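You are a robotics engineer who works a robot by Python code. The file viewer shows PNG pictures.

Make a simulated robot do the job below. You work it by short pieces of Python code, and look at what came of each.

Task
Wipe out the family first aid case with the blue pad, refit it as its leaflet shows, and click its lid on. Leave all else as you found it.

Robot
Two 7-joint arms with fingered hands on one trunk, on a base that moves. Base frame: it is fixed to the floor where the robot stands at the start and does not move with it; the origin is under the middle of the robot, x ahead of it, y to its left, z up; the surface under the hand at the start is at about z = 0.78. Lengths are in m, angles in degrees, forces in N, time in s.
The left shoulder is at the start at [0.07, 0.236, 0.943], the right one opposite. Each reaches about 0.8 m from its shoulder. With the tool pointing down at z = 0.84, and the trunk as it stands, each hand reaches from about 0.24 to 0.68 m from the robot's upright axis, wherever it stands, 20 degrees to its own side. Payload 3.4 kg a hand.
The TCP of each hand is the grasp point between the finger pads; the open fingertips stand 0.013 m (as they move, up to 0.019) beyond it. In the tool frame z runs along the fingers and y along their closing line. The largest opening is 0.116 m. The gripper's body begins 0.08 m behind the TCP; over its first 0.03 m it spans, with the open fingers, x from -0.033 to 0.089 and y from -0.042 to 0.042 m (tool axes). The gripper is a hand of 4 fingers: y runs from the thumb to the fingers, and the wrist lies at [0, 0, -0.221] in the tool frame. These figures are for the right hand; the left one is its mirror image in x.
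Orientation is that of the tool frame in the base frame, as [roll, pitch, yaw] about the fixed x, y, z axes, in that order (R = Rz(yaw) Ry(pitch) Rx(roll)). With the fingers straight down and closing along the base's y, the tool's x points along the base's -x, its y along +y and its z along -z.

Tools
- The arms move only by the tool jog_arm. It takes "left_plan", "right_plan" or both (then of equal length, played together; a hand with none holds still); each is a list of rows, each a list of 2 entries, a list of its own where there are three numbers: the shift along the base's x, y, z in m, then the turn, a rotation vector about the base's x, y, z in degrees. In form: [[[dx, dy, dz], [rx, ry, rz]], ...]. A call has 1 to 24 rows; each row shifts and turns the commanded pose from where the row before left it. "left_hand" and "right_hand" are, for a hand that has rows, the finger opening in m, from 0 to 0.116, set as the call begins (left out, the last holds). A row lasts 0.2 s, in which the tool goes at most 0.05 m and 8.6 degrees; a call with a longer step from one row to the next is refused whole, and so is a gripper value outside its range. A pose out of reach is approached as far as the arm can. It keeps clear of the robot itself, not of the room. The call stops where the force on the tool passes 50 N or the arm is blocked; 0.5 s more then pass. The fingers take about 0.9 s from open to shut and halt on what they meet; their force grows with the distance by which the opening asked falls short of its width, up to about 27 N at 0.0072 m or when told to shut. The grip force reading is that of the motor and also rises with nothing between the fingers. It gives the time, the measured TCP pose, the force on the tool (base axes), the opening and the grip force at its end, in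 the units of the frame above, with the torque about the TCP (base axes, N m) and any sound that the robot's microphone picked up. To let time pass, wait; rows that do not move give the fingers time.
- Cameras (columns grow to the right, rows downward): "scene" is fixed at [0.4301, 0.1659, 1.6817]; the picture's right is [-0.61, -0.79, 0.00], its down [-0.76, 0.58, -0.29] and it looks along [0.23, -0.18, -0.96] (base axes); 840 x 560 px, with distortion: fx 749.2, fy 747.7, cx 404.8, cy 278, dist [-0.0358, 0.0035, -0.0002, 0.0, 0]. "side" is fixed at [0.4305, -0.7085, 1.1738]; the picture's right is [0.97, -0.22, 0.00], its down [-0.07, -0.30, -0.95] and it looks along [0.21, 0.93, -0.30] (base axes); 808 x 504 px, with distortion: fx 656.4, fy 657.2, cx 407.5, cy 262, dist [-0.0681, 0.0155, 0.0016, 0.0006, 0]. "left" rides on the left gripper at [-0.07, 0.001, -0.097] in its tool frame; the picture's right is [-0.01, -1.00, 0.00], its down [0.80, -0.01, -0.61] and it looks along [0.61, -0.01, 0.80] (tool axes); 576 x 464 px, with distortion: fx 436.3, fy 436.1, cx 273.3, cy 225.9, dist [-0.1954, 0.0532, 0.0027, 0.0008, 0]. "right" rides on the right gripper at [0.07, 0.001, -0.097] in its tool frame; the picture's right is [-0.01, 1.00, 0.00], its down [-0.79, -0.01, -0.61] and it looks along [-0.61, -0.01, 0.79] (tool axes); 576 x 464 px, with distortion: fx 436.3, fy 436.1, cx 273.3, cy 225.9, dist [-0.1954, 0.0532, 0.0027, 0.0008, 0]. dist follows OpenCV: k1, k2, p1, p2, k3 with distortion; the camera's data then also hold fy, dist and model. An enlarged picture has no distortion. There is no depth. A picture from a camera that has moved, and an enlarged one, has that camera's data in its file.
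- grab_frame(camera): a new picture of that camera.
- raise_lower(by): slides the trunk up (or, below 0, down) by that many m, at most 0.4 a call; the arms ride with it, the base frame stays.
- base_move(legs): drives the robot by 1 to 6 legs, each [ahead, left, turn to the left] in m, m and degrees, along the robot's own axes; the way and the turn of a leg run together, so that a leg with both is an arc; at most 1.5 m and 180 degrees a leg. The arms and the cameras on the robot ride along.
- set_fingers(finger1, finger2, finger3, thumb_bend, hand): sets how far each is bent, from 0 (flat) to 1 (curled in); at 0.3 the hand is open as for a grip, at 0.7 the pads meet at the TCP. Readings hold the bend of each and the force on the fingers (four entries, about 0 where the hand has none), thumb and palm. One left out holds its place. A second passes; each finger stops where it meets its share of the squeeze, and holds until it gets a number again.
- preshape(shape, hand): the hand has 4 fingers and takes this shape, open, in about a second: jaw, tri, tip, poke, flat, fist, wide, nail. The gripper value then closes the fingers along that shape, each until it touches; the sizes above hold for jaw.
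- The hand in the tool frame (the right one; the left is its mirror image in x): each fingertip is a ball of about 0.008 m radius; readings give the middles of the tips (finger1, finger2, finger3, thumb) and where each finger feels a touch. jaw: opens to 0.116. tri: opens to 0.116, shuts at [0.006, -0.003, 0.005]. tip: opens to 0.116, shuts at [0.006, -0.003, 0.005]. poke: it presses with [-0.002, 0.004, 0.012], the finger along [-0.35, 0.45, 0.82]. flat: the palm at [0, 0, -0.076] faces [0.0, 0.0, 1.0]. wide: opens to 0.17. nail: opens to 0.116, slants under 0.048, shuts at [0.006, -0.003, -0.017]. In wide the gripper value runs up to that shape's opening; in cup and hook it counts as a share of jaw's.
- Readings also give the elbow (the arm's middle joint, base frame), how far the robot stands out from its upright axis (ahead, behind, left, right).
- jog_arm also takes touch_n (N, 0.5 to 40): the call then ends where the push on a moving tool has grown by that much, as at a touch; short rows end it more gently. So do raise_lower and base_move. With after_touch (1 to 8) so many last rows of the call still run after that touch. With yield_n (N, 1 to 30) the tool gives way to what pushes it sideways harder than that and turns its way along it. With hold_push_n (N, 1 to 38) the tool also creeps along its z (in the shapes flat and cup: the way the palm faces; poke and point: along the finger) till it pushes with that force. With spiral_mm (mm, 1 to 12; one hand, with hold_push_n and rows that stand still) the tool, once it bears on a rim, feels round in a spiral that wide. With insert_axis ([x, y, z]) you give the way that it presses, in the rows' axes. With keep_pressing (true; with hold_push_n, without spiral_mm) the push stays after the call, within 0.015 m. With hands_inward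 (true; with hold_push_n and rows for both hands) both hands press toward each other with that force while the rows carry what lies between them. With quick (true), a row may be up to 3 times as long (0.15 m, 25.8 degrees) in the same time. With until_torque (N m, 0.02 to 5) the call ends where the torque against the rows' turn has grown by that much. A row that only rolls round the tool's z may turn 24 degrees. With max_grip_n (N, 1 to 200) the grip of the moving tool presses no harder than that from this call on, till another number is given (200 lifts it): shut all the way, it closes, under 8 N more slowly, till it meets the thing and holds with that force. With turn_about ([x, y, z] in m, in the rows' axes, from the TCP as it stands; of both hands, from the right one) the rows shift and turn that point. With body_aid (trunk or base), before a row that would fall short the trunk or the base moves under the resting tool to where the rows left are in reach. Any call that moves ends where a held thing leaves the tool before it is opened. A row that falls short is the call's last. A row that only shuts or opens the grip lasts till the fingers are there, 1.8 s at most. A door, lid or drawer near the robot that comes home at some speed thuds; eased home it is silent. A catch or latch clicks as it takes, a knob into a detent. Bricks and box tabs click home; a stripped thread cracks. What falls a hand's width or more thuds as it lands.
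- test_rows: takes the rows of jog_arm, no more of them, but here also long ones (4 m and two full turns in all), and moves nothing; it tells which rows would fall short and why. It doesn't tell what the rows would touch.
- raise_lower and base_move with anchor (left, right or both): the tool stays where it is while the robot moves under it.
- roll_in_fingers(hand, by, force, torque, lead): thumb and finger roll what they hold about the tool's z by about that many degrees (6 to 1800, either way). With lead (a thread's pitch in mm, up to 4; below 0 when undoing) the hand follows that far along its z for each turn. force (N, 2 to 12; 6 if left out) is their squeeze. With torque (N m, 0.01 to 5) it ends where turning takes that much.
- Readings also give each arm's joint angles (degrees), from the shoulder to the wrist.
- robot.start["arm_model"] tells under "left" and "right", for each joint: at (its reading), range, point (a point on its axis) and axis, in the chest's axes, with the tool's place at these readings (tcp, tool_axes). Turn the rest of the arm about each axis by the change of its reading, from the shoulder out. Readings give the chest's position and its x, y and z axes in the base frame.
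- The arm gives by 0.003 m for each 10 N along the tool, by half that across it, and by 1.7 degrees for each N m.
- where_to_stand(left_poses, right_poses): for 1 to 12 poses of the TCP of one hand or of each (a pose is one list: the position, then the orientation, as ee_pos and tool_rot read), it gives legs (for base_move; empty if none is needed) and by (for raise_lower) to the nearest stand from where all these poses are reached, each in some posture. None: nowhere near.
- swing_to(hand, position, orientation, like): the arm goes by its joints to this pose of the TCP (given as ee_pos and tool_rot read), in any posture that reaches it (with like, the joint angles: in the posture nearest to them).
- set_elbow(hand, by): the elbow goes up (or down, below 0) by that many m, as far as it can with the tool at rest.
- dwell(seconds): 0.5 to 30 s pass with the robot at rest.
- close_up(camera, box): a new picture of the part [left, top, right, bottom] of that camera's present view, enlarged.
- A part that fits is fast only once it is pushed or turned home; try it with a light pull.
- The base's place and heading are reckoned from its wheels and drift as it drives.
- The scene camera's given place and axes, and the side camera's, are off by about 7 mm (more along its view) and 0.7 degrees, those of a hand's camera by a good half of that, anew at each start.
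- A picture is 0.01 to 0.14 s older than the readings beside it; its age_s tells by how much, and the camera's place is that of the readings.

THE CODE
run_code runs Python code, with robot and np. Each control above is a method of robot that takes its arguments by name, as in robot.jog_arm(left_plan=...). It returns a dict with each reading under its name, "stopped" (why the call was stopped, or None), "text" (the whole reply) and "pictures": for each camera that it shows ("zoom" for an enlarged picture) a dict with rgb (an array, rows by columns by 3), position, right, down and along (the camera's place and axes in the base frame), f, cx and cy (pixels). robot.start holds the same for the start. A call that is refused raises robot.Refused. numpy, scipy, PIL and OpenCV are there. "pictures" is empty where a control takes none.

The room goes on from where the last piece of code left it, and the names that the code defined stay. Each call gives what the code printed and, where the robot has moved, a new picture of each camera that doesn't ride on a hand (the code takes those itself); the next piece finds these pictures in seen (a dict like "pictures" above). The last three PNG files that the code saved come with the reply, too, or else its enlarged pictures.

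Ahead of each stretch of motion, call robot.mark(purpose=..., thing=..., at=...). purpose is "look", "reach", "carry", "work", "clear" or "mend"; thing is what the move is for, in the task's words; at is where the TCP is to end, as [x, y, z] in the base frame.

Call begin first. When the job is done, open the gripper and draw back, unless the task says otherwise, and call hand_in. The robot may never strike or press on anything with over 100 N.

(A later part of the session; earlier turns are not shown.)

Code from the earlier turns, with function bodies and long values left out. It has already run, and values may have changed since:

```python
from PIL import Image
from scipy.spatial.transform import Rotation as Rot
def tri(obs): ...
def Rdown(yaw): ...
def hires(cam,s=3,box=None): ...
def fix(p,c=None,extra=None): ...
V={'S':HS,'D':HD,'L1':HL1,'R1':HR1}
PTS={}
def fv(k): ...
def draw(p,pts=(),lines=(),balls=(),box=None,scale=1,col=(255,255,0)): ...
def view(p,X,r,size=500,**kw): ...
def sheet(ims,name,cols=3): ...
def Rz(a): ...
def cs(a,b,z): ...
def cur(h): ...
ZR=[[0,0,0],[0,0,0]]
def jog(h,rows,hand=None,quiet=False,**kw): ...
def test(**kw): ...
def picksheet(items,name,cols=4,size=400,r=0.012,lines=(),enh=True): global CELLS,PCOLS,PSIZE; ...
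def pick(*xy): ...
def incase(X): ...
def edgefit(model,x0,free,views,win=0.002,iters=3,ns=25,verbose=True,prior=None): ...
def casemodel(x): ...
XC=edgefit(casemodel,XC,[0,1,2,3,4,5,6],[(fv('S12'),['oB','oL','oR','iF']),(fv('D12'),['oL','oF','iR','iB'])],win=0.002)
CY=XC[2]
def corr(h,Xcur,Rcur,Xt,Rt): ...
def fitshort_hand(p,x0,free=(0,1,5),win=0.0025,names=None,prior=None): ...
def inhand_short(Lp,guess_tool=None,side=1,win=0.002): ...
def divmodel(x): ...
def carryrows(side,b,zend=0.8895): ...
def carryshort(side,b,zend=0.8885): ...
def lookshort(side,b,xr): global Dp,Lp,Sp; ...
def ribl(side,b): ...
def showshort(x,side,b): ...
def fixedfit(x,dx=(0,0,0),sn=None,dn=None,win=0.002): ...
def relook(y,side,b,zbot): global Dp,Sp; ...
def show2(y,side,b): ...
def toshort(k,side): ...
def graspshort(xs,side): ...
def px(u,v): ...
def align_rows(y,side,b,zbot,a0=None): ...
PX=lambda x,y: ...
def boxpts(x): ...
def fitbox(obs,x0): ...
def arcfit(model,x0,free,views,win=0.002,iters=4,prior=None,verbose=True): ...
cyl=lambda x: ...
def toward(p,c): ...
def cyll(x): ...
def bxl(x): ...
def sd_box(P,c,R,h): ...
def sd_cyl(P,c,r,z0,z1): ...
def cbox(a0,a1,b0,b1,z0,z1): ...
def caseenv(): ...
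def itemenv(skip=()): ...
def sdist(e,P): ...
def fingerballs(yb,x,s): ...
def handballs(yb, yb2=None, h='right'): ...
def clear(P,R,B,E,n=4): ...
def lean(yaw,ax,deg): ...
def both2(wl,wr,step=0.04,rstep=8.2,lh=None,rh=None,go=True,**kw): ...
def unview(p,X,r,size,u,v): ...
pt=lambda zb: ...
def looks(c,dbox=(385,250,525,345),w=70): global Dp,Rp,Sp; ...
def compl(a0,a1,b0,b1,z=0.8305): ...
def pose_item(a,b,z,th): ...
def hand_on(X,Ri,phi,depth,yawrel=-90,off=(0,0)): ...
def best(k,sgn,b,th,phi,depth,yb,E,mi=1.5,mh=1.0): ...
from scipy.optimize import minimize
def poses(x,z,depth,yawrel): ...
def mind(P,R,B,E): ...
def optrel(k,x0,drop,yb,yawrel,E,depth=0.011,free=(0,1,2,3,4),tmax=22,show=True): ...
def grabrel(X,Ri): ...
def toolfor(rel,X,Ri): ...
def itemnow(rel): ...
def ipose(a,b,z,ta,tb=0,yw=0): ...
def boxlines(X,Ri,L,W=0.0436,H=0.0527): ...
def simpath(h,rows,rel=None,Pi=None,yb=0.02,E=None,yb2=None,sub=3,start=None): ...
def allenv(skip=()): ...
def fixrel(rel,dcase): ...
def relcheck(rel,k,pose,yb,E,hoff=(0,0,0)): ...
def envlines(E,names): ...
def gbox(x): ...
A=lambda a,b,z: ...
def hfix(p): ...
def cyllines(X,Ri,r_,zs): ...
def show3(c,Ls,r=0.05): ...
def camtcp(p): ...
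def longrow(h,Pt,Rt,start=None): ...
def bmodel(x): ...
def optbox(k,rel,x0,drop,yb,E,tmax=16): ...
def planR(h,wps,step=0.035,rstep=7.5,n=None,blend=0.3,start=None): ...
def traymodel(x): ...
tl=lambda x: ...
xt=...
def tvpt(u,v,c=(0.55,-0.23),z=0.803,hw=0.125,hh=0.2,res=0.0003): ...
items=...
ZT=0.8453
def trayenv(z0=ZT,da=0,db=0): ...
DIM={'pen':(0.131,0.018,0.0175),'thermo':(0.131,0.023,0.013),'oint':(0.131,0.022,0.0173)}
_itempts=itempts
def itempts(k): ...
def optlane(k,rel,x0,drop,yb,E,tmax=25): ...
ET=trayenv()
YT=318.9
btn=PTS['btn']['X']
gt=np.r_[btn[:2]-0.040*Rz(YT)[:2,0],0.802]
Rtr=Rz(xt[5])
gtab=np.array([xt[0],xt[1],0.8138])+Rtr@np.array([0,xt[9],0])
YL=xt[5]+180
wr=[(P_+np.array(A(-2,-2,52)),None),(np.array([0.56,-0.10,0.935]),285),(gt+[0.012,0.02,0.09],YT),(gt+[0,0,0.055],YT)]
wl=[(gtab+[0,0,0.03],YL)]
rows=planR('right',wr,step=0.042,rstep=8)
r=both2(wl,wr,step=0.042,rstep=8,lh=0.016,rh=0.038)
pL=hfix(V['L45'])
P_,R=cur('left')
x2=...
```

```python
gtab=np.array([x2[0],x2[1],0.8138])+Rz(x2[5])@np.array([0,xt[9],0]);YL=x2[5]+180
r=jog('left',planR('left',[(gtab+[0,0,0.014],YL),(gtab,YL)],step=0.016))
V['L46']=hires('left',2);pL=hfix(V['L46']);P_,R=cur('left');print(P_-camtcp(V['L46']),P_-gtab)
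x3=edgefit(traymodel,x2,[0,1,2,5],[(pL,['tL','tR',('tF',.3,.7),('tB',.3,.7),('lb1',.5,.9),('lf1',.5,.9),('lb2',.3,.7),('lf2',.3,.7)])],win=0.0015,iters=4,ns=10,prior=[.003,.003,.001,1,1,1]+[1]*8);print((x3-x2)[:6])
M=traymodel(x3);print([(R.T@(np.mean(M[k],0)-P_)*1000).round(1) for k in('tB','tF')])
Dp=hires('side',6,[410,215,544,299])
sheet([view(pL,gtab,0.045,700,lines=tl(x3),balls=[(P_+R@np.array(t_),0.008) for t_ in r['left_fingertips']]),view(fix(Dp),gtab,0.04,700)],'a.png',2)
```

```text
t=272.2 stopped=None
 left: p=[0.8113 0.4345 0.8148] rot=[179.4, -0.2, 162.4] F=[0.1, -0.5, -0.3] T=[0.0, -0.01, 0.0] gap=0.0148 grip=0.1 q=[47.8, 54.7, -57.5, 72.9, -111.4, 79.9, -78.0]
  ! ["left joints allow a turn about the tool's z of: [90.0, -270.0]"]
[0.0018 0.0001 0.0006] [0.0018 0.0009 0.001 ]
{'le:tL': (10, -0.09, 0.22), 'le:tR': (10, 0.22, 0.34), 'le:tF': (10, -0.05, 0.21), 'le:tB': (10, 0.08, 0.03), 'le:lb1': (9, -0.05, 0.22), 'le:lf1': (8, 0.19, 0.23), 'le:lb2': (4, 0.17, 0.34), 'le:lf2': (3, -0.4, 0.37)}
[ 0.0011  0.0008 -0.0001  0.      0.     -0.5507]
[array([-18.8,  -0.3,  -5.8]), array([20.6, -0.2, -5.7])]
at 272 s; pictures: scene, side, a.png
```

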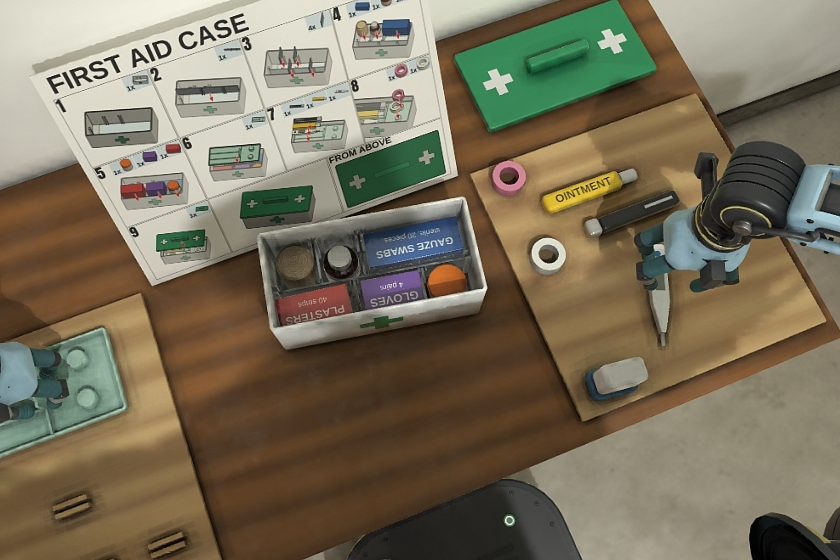

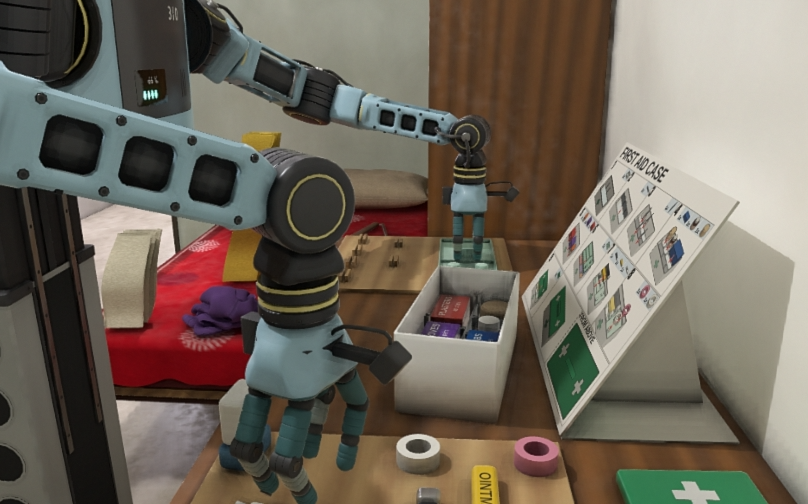

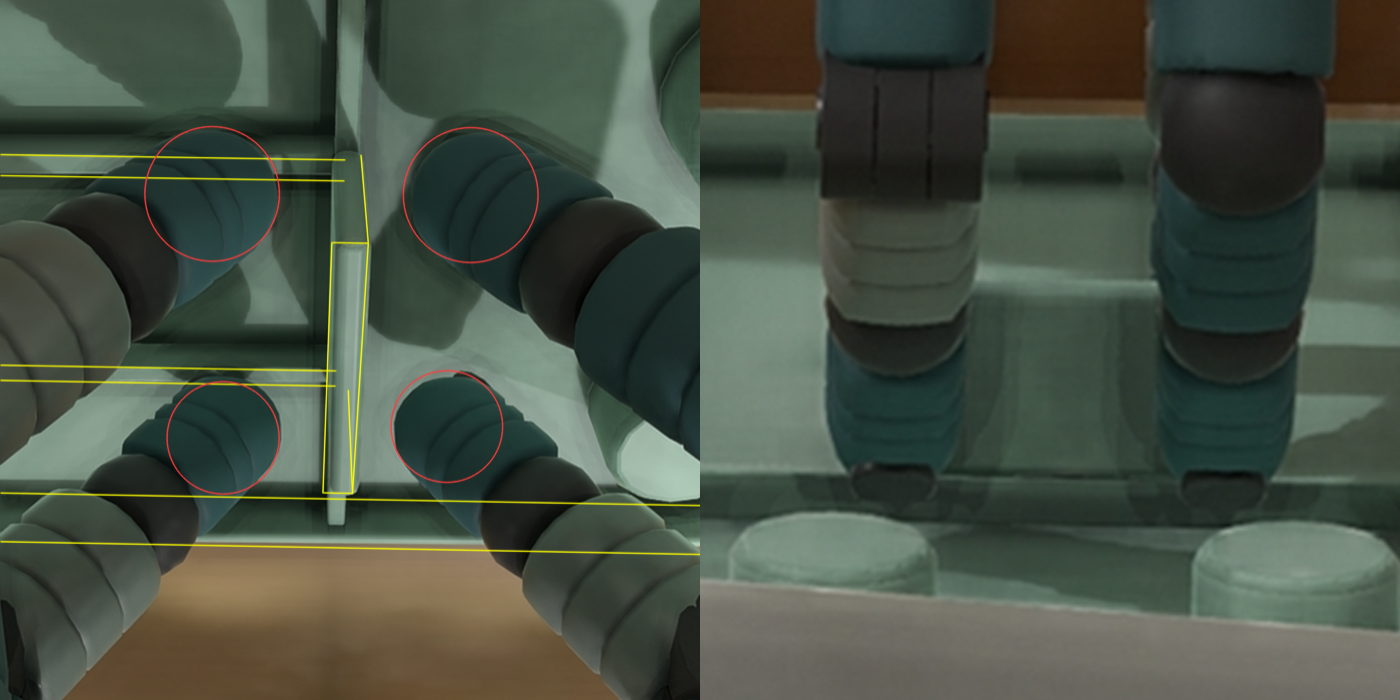

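```python
d=(R@np.array([0.001,0,0.0009])).tolist()
r=jog('left',[[d,[0,0,0]],ZR,ZR],hand=0.0,max_grip_n=13);print(r['left_fingertips'],r['left_finger forces'])
P_,R=cur('left')
robot.mark(purpose='carry',thing='tray',at=cs(0,-0.026,0.87).round(3).tolist())
if min(r['left_finger forces'][:3])>4:
    r=jog('left',[[[0,0,0.004],[0,0,0]],[[0,0,0.008],[0,0,0]],[[0,0,0.008],[0,0,0]]]);print(r['left_fingertips'],r['left_finger forces'])
def trayfit(x0,views,free=(0,1,2,3,4,5),win=0.003):
    return edgefit(traymodel,x0,list(free),views,win=win,iters=5,ns=10,prior=[.004,.004,.004,3,3,3]+[1]*8)
V['L47']=hires('left',2);pL=hfix(V['L47']);V['St47']=hires('scene',6,[0,305,140,460]);pT=fv('St47');Dp=hires('side',6,[410,205,544,289])
x4=x3.copy();x4[:3]+=cur('left')[0]-P_
x4=trayfit(x4,[(pL,['tL','tR',('tF',.3,.7),('oF',0.06,0.3),('oL',0.1,0.5),('oR',0.1,0.5),('lb1',.1,.5),('lf1',.1,.5)]),(pT,[('oB',0.8,0.95),('bF',0.65,0.95),'bR'])]);print(x4[:6])
sheet([view(pL,x4[:3]+[0,0,0.01],0.14,760,lines=tl(x4)),view(fix(Dp),x4[:3],0.085,760,lines=tl(x4))],'a.png',2)
```

```text
t=273.4 stopped=None
 left: p=[0.81   0.4347 0.8115] rot=[179.4, -0.1, 162.3] F=[-0.6, -0.3, -0.2] T=[0.03, -0.06, -0.03] gap=0.0001 grip=12.8 q=[47.6, 54.9, -57.5, 73.3, -111.4, 79.7, -77.8]
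  ! ["left joints allow a turn about the tool's z of: [90.0, -270.0]"]
[[-0.0184, 0.0072, 0.0051], [0.019, 0.0084, 0.0035], [0.0196, -0.0061, 0.0055], [-0.0187, -0.0073, 0.0047]] [10.3, 8.6, 8.6, 0.1, 11.0, 0.0]
t=274.6 stopped=None
 left: p=[0.8094 0.4346 0.8324] rot=[179.5, -0.1, 162.4] F=[0.2, -0.4, -0.1] T=[-0.03, 0.02, -0.01] gap=0.0001 grip=12.9 q=[48.8, 56.4, -56.9, 75.7, -110.6, 82.1, -77.0]
  ! ["left joints allow a turn about the tool's z of: [90.0, -270.0]"]
[[-0.0184, 0.0072, 0.0051], [0.019, 0.0084, 0.0035], [0.0196, -0.0061, 0.0055], [-0.0182, -0.0056, 0.0051]] [13.3, 11.8, 11.7, 0.0, 13.4, 0.0]
{'le:tL': (10, 0.09, 0.07), 'le:tR': (10, 0.05, 0.18), 'le:tF': (10, 0.35, 0.16), 'le:oF': (5, 0.22, 0.39), 'le:oR': (7, 0.22, 0.33), 'le:lb1': (3, -0.13, 0.02), 'le:lf1': (4, 0.16, 0.02), 'sc:oB': (10, -0.05, 0.06), 'sc:bF': (10, 0.19, 0.11), 'sc:bR': (10, -0.26, 0.12)}
[  0.8188   0.4594   0.8087  -0.4362  -0.9205 -17.172 ]
at 275 s; pictures: scene, side, a.png
```

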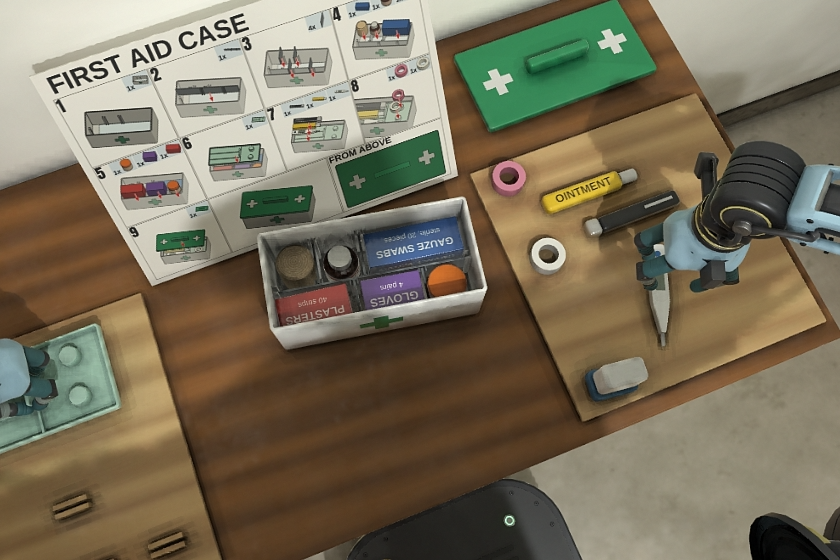

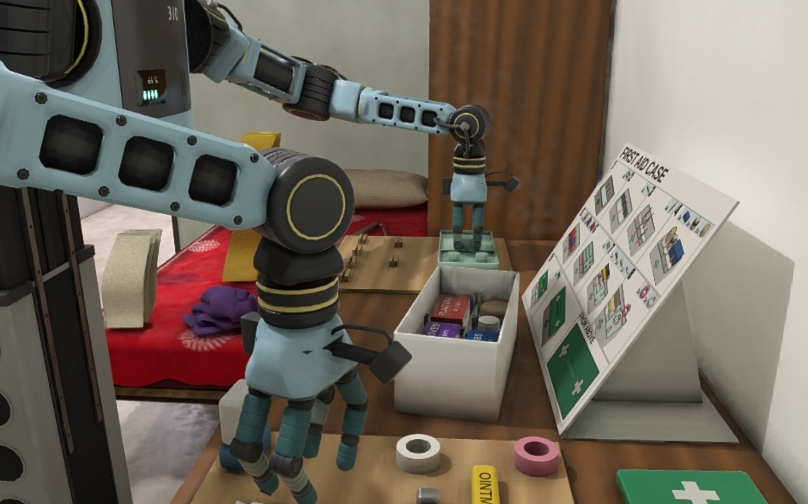

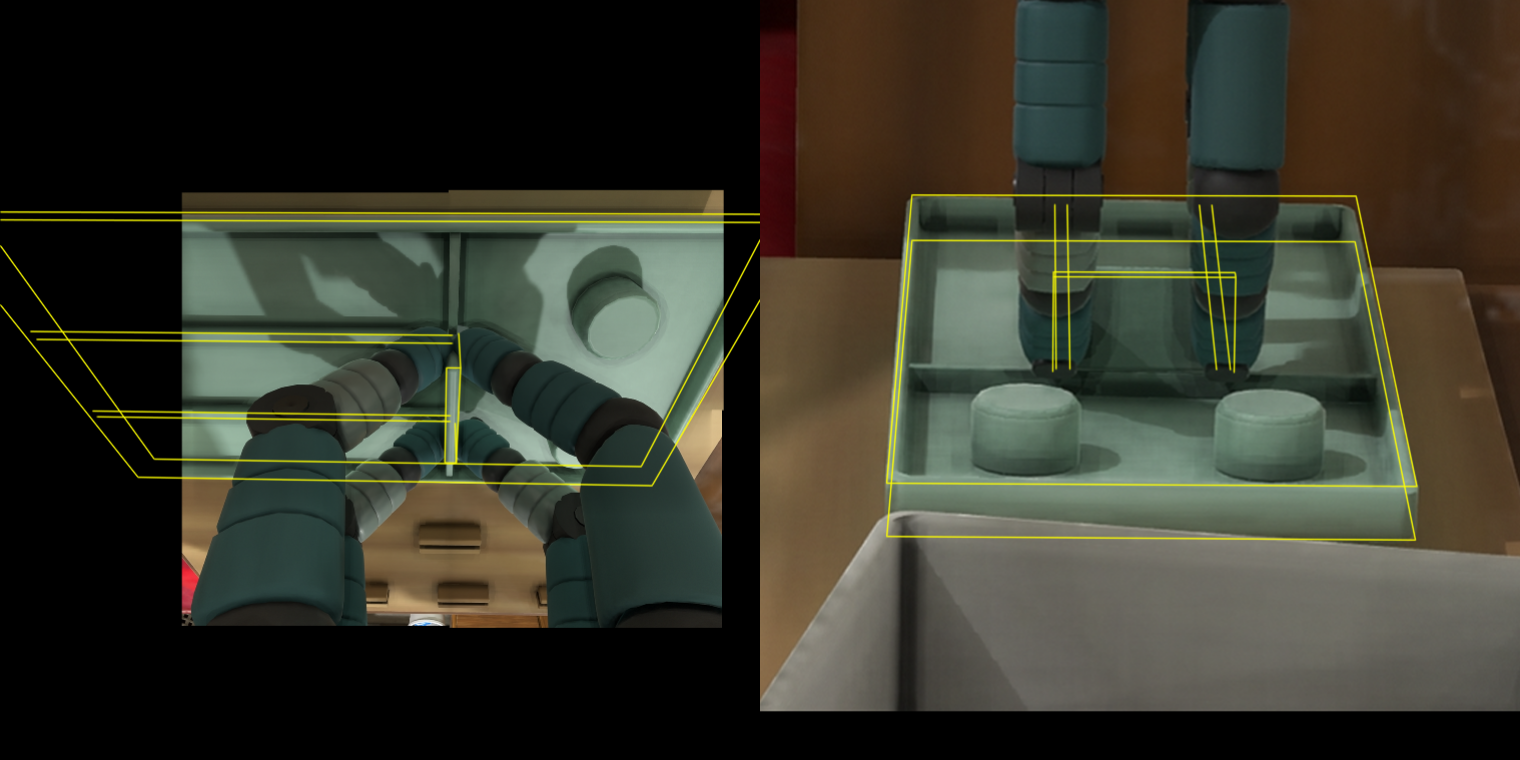

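```python
P_,R=cur('left')
relT=(R.T@(x4[:3]-P_),R.T@(Rz(x4[5])@Rot.from_euler('xy',[-0.7,0],degrees=True).as_matrix()))
Pt,Rt=toolfor(relT,cs(0,0,0.8895),Rz(CY))
rows=planR('left',[(P_+[-0.004,-0.004,0.088],None),(Pt+np.array(A(0,25,22)),Rt),(Pt,Rt)],step=0.03,rstep=6)
test(left_plan=rows);print(len(rows))
Ptr=np.array([[a,b,z] for a in(-.0537,0,.0537) for b in np.linspace(-.1185,.1185,9) for z in(0,0.011)])
simpath('left',rows,relT,Ptr,0.008,allenv())
r=jog('left',rows);print(r['left_finger forces'])
def traynow():
    P_,R=cur('left');X=P_+R@relT[0];Ri=R@relT[1];e=Rot.from_matrix(Ri).as_euler('xyz',degrees=True);x=xt.copy();x[:3]=X;x[3:6]=e;return x
x5=traynow();print(incase(x5[:3]),x5[3:6])
Sp=hires('scene',6,[245,170,500,360]);Dp=hires('side',5,[380,235,540,350]);Lp=hires('left',2)
Image.fromarray(draw(fix(Sp),lines=tl(x5))).save('a.png');Image.fromarray(draw(fix(Dp),lines=tl(x5))).save('b.png')
```

```text
every row is in reach
left fingertips at the last pose, as now bent (base frame): [[0.681, 0.01, 0.908], [0.648, 0.028, 0.909], [0.641, 0.015, 0.908], [0.675, -0.002, 0.908]]
19
0:leaflet 132|leaflet 59; 1:leaflet 140|leaflet 66; 2:leaflet 150|leaflet 78; 3:leaflet 148|leaflet 84; 4:leaflet 132|leaflet 85; 5:leaflet 122|leaflet 86; 6:leaflet 117|wallF 84; 7:leaflet 117|wallF 58; 8:wallF 100|wallL 34; 9:wallL 78|wallL 24; 10:wallL 57|wallL 25; 11:wallL 40|wallL 26; 12:wallL 37|wallL 27; 13:wallL 38|wallL 28; 14:wallF 44|wallF 29; 15:wallF 46|wallF 29; 16:wallF 49|wallF 30; 17:wallF 42|wallB 17; 18:wallF 36|wallB 9
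t=279.6 stopped=None
 left: p=[0.6608 0.0115 0.9138] rot=[179.0, 0.0, 152.5] F=[0.4, 0.2, -1.4] T=[-0.01, 0.0, 0.03] gap=0.0001 grip=13.3 q=[66.2, 1.2, -70.7, 71.3, -119.6, 99.2, -37.5]
  ! ["left joints allow a turn about the tool's z of: [130.0, -230.0]"]
[13.0, 12.1, 11.8, 0.0, 13.2, 0.0]
[ 0.0005 -0.0003  0.8904] [ -0.2008  -0.1037 -27.0729]
at 280 s; pictures: scene, side, a.png, b.png
```

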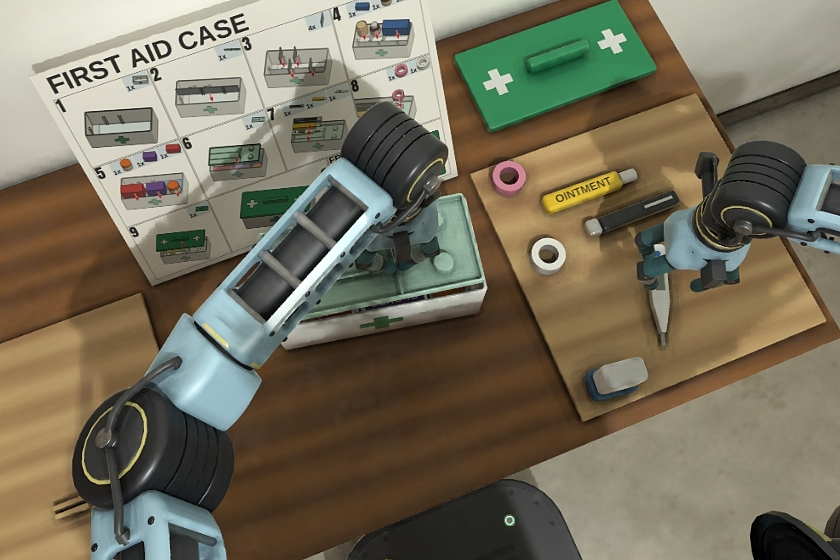

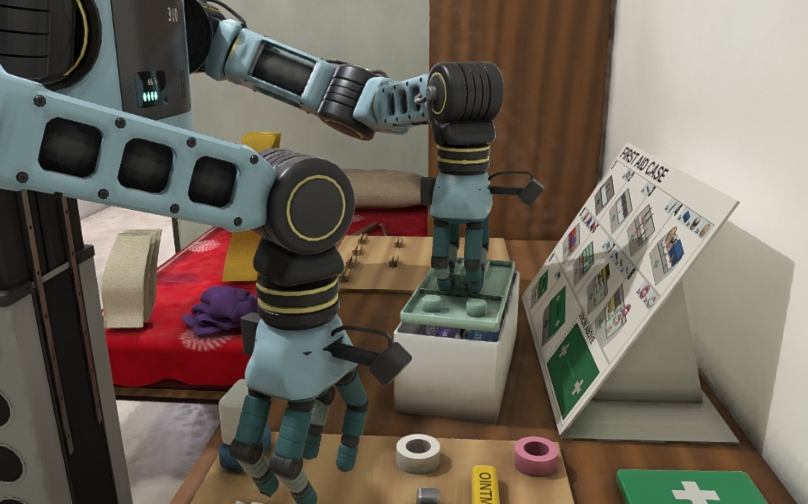

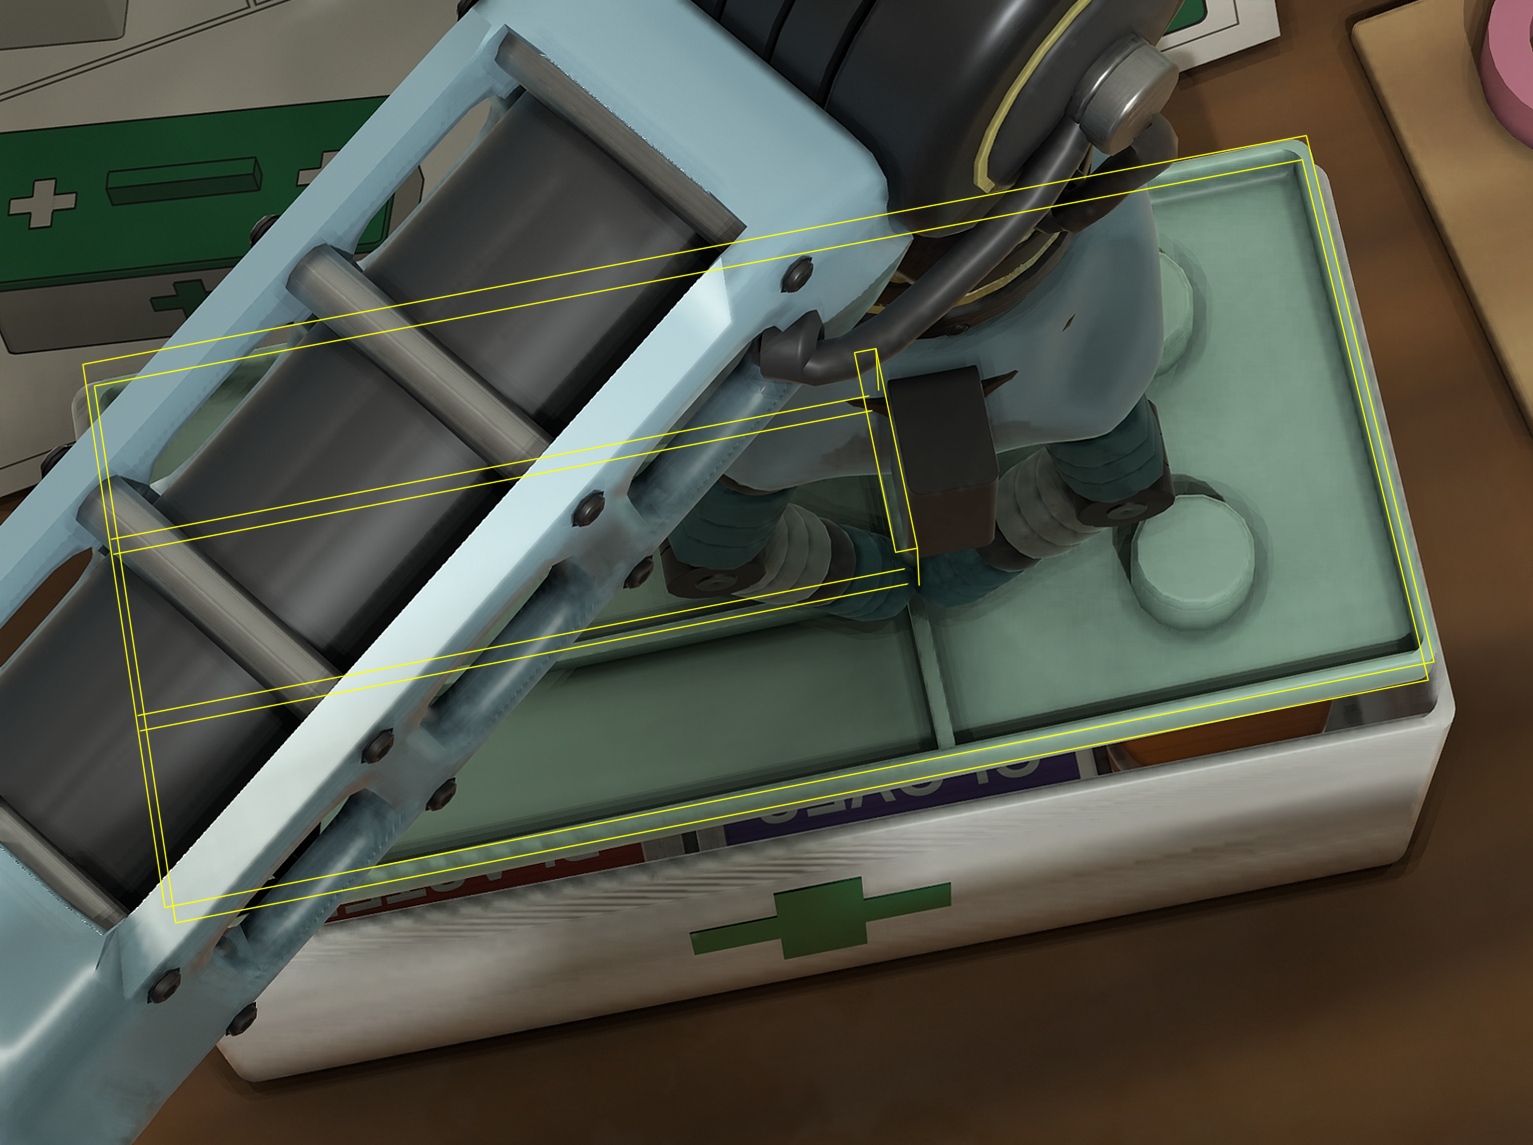

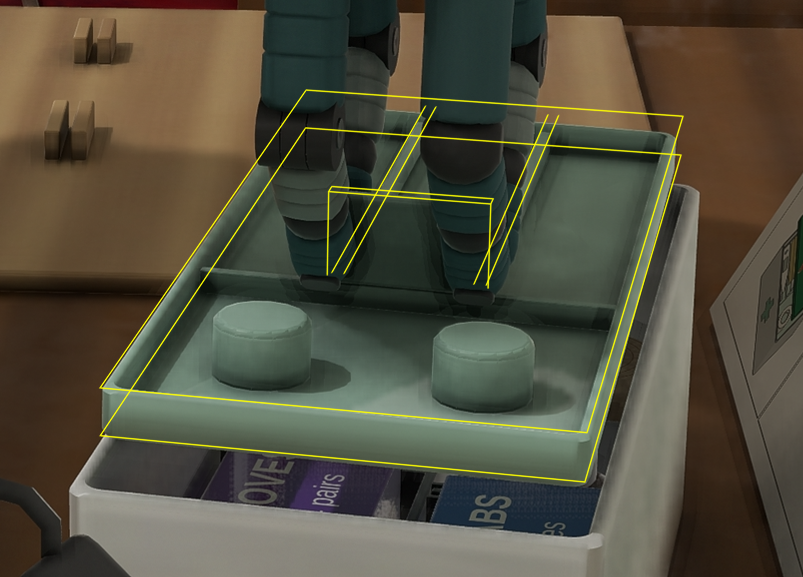

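```python
x6=x5.copy();x6[3]=-1.2;x6[5]-=-0.5;x6[2]-=0.002;x6[:3]+=np.array(A(-1,0,0));x6[8]=0.0115
def tm2(x):
    M=traymodel(x);cx,cy,cz,rx,ry,yaw,W,L,zr,bt,zt,TL,la,zl=x;R=Rz(yaw)@Rot.from_euler('xy',[rx,ry],degrees=True).as_matrix();f=lambda a,b,z:np.array([cx,cy,cz])+R@np.array([a,b,z])
    M['cL']=(f(-W/2+.004,bt+.0015,zl),f(W/2-.004,bt+.0015,zl));M['cR']=(f(-W/2+.004,bt-.0015,zl),f(W/2-.004,bt-.0015,zl))
    M['vFR']=(f(-W/2,-L/2+.002,.002),f(-W/2,-L/2+.002,zr-.002));M['vBR']=(f(W/2,-L/2+.002,.002),f(W/2,-L/2+.002,zr-.002))
    return M
views=[(fix(Sp),[('bF',0.2,0.97),('oB',0.9,0.97),('oR',0.1,0.9),('lf2',0.65,0.8)]),(fix(Dp),[('bR',0.1,0.9),('oL',0.7,0.95),('oF',0.35,0.95),('bB',0.1,0.9),('vFR',0.1,0.9),('vBR',0.1,0.9),('lb1',0.03,0.15)])]
x6=edgefit(tm2,x6,[0,1,2,3,4,5],views,win=0.002,iters=5,ns=12,prior=[.004,.004,.004,3,3,3]+[1]*8);print(incase(x6[:3]),x6[3:6],x6[5]-CY)
M=tm2(x6);print({k:[(incase(v)*1000).round(1) for v in M[k]] for k in('bF','bB')})
Ls=[np.array(v) for v in M.values()]
Image.fromarray(draw(fix(Sp),lines=Ls,box=[300,100,1533,950],scale=1.2)).save('a.png');Image.fromarray(draw(fix(Dp),lines=Ls+[np.array(v) for v in casemodel(XC).values()][:8],box=[50,60,750,577],scale=2)).save('b.png')
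```

```text
{'sc:bF': (12, -0.01, 0.09), 'sc:oB': (12, 0.14, 0.15), 'sc:oR': (12, 0.02, 0.17), 'sc:lf2': (12, 0.01, 0.03), 'si:bR': (12, -0.05, 0.32), 'si:oL': (12, -0.01, 0.16), 'si:oF': (12, 0.14, 0.31), 'si:bB': (12, -0.24, 0.15), 'si:vFR': (12, -0.09, 0.23), 'si:vBR': (12, 0.29, 0.25), 'si:lb1': (12, -0.02, 0.2)}
[0.     0.0016 0.887 ] [ -0.9577   0.0575 -26.3716] 0.8036908969598606
{'bF': [array([-55.2, 118.6, 886.1]), array([ -51.9, -116.8,  890. ])], 'bB': [array([ 52. , 120.1, 886. ]), array([  55.3, -115.3,  889.9])]}
at 280 s; pictures: a.png, b.png
```

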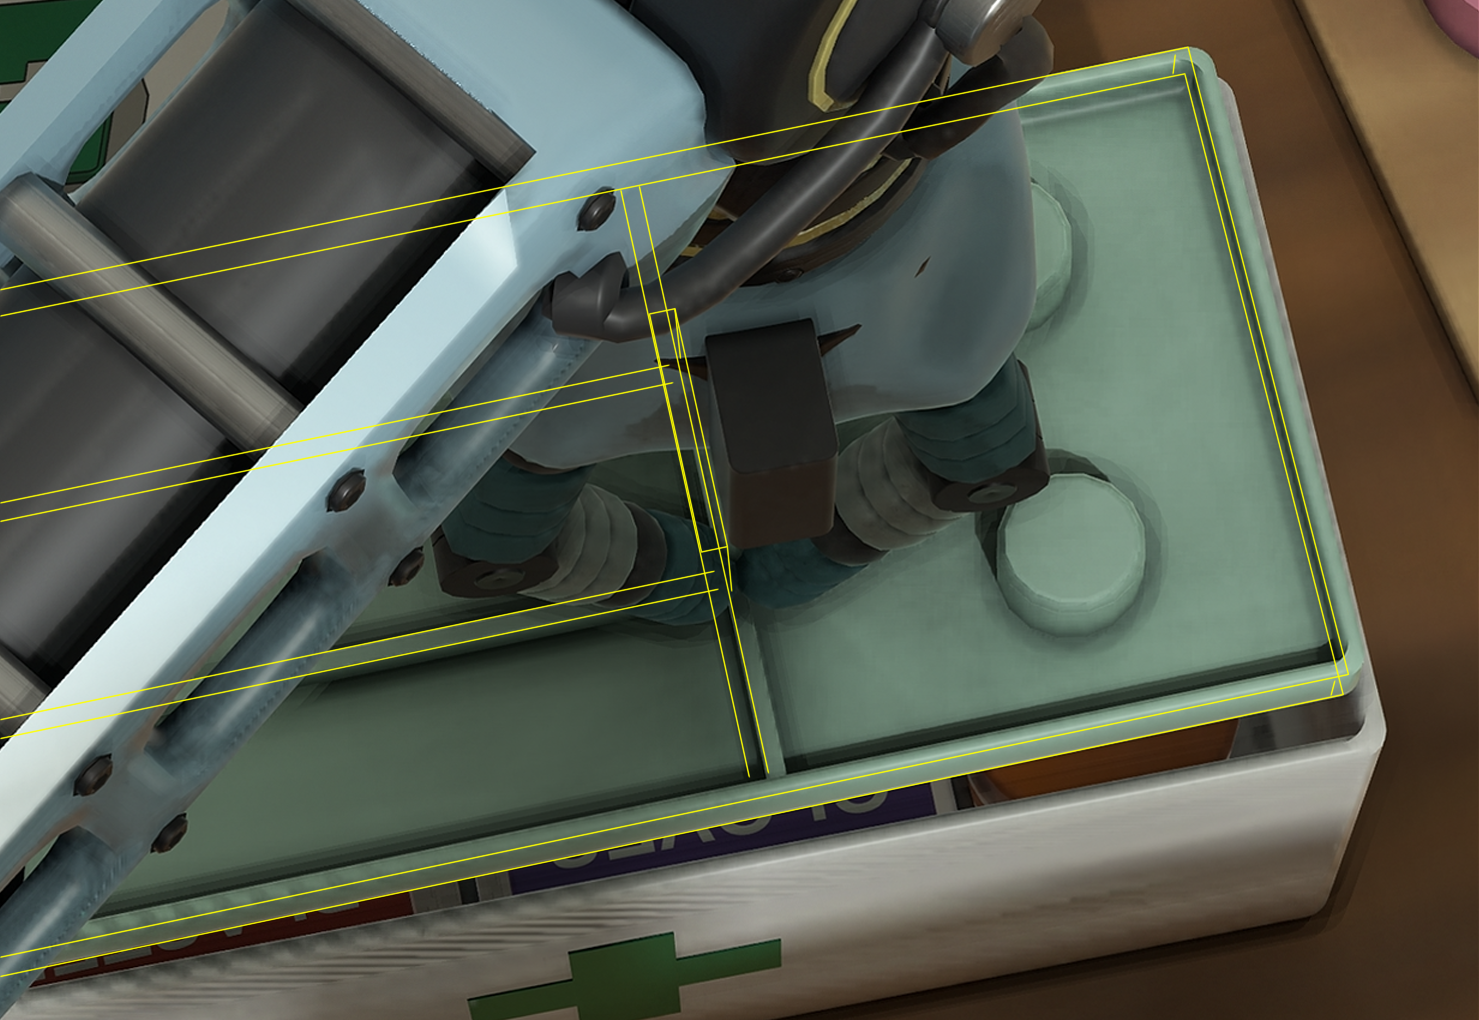

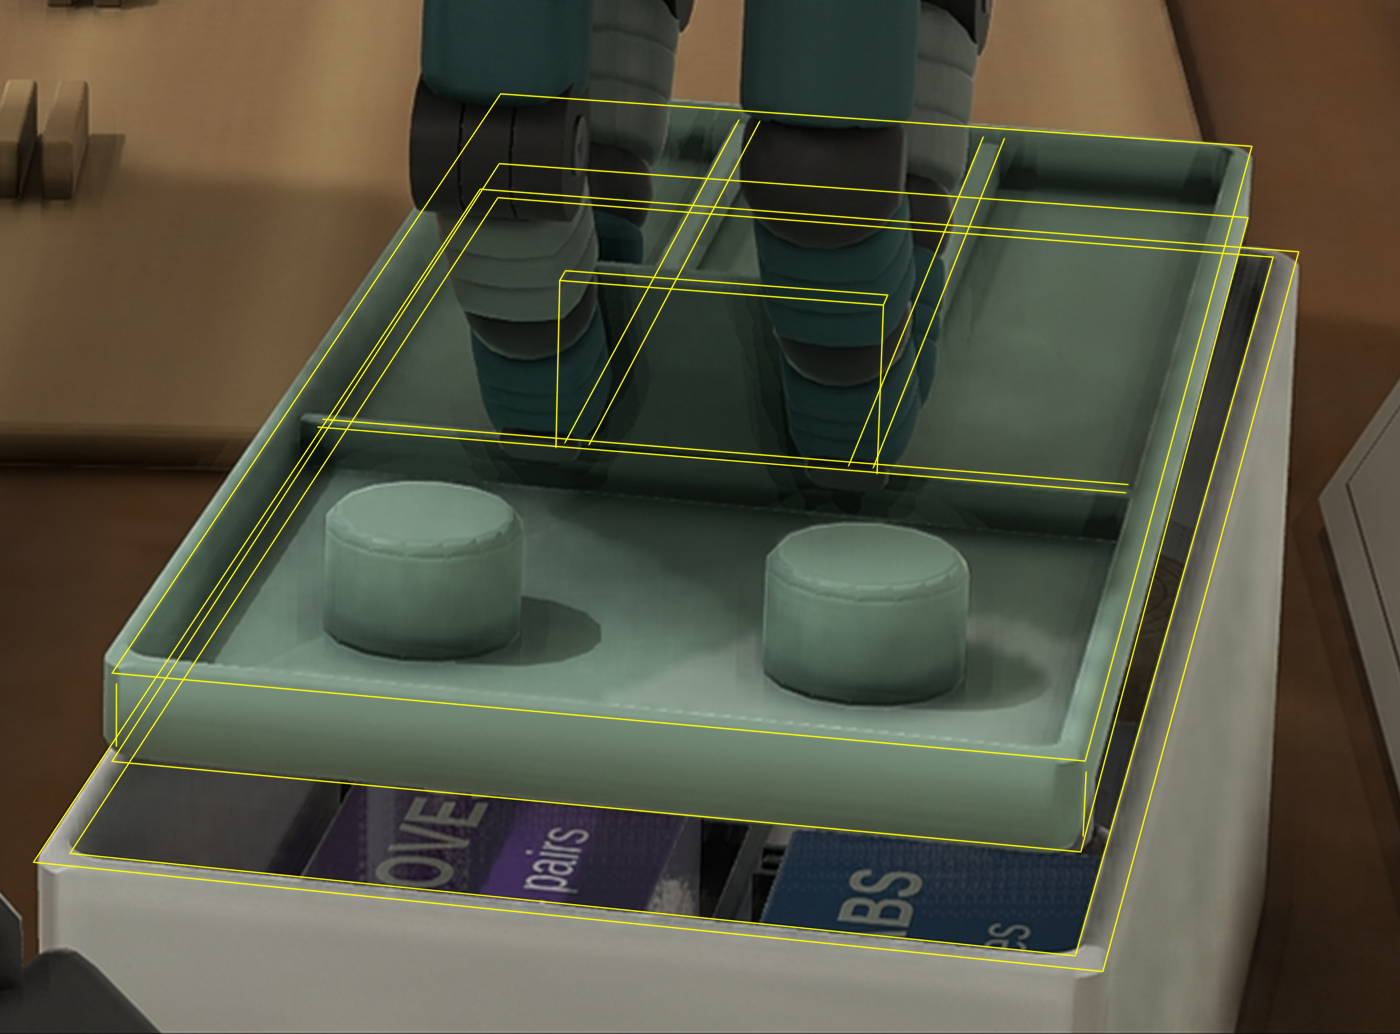

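```python
x7=x6.copy();x7[:3]+=np.array(A(0,-2.6,0.8));x7[7]=0.2368;x7[6]=0.1078
views=[(fix(Sp),[('bF',0.2,0.97),('oB',0.9,0.97),('oR',0.1,0.9),('lf2',0.65,0.8),('cL',0.03,0.22),('cR',0.03,0.22)]),(fix(Dp),[('bR',0.1,0.9),('oL',0.7,0.95),('oF',0.35,0.95),('bB',0.1,0.9),('vFR',0.1,0.9),('vBR',0.1,0.9),('lb1',0.03,0.15)])]
x7=edgefit(tm2,x7,[0,1,2,3,4,5],views,win=0.0009,iters=4,ns=12,prior=[.004,.004,.004,3,3,3]+[1]*8);print(incase(x7[:3]),x7[3:6],x7[5]-CY)
M=tm2(x7);print({k:[(incase(v)*1000).round(1) for v in M[k]] for k in('bF','bB')})
Ls=[np.array(v) for v in M.values()]
Image.fromarray(draw(fix(Sp),lines=Ls,box=[700,100,1533,850],scale=1.2)).save('a.png')
```

```text
{'sc:bF': (12, 0.09, 0.03), 'sc:oB': (12, -0.05, 0.02), 'sc:oR': (12, 0.11, 0.22), 'sc:lf2': (12, -0.23, 0.03), 'sc:cL': (12, 0.04, 0.0), 'sc:cR': (12, -0.14, 0.03), 'si:bR': (12, -0.0, 0.11), 'si:oL': (12, 0.01, 0.16), 'si:oF': (12, -0.06, 0.05), 'si:bB': (12, -0.06, 0.04), 'si:vFR': (12, -0.05, 0.02), 'si:vBR': (12, -0.05, 0.14), 'si:lb1': (12, 0.24, 0.14)}
[-0.0003 -0.001   0.8882] [ -1.0688   0.827  -26.4832] 0.6921091626036642
{'bF': [array([-55.6, 116.7, 887.8]), array([ -52.7, -120. ,  892.2])], 'bB': [array([ 52.2, 118. , 886.2]), array([  55.1, -118.7,  890.6])]}
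at 280 s; pictures: a.png
```

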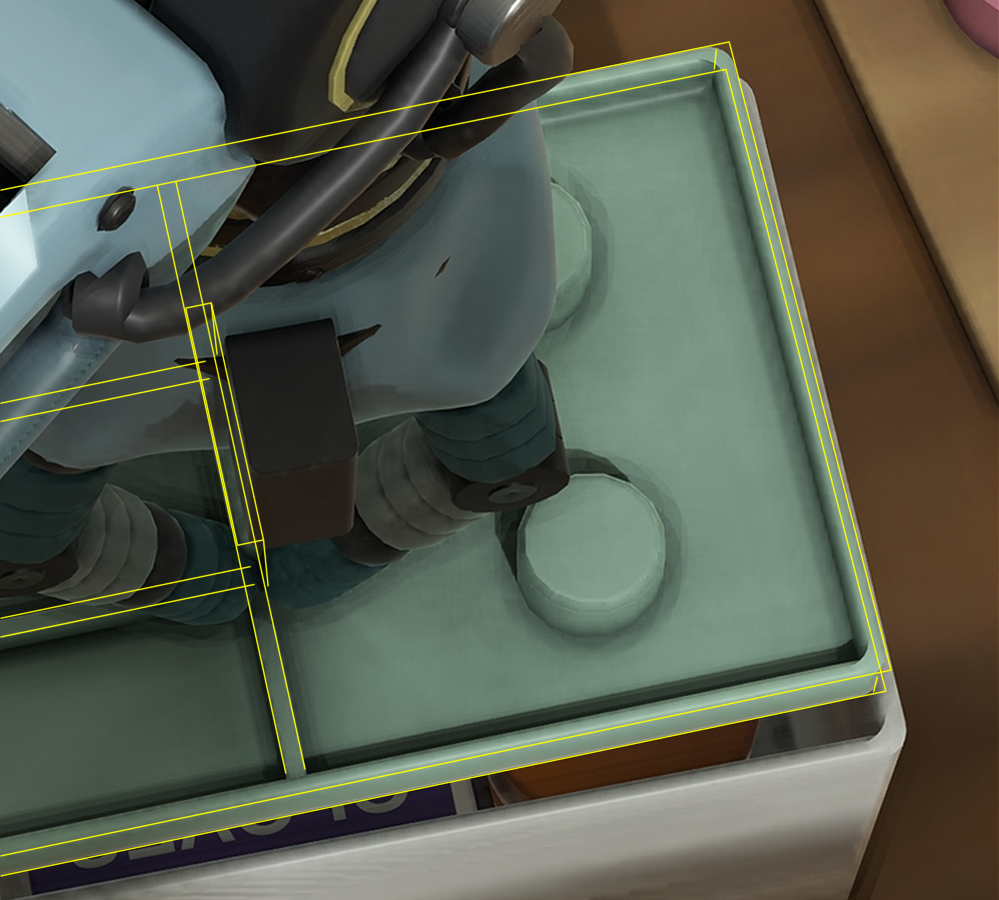

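```python
Rc=Rz(x7[5])@Rot.from_euler('xy',x7[3:5],degrees=True).as_matrix()
relT=( cur('left')[1].T@(x7[:3]-cur('left')[0]),cur('left')[1].T@Rc)
Pn,Rn=corr('left',x7[:3],Rc,cs(0,0,0.8865),Rz(CY))
rows=planR('left',[(Pn,Rn)],n=1);print(rows)
rows+=[[[0,0,-0.002],[0,0,0]]]+[[[0,0,-0.004],[0,0,0]]]*2+[[[0,0,-0.005],[0,0,0]]]*8
r=jog('left',rows,touch_n=3);print(r['left_finger forces'])
x8=traynow();x8[6:9]=x7[6:9];print(incase(x8[:3]),x8[3:6])
Sp=hires('scene',6,[245,170,500,360]);Dp=hires('side',5,[380,235,540,350])
Ls=[np.array(v) for v in tm2(x8).values()]
Image.fromarray(draw(fix(Sp),lines=Ls,box=[300,100,1533,950],scale=1)).save('a.png');Image.fromarray(draw(fix(Dp),lines=Ls,box=[50,60,750,577],scale=1.6)).save('b.png')
```

```text
[[[-0.00012, 0.00067, -0.00219], [0.581, -1.22, -0.7]]]
t=282.7 stopped=stopped in row 12 (left hand): the force on the tool changed by as much as was asked; the commanded pose now lies on the row's line, as far along as the tool got
 left: p=[0.6615 0.0135 0.8686] rot=[178.2, 0.7, 152.0] F=[-0.3, -1.0, -0.1] T=[-0.05, -0.05, 0.0] gap=0.0001 grip=13.0 q=[63.4, 1.0, -74.4, 68.4, -122.0, 93.9, -38.8]
  ! ["left joints allow a turn about the tool's z of: [130.0, -230.0]", "stopped in row 12 (left hand): the force on the tool changed by as much as was asked; the commanded pose now lies on the row's line, as far along as the tool got"]
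[13.5, 13.0, 12.9, 0.0, 14.3, 0.1]
[-0.      0.0014  0.8434] [ -0.2814   0.1128 -26.9718]
at 283 s; pictures: scene, side, a.png, b.png
```

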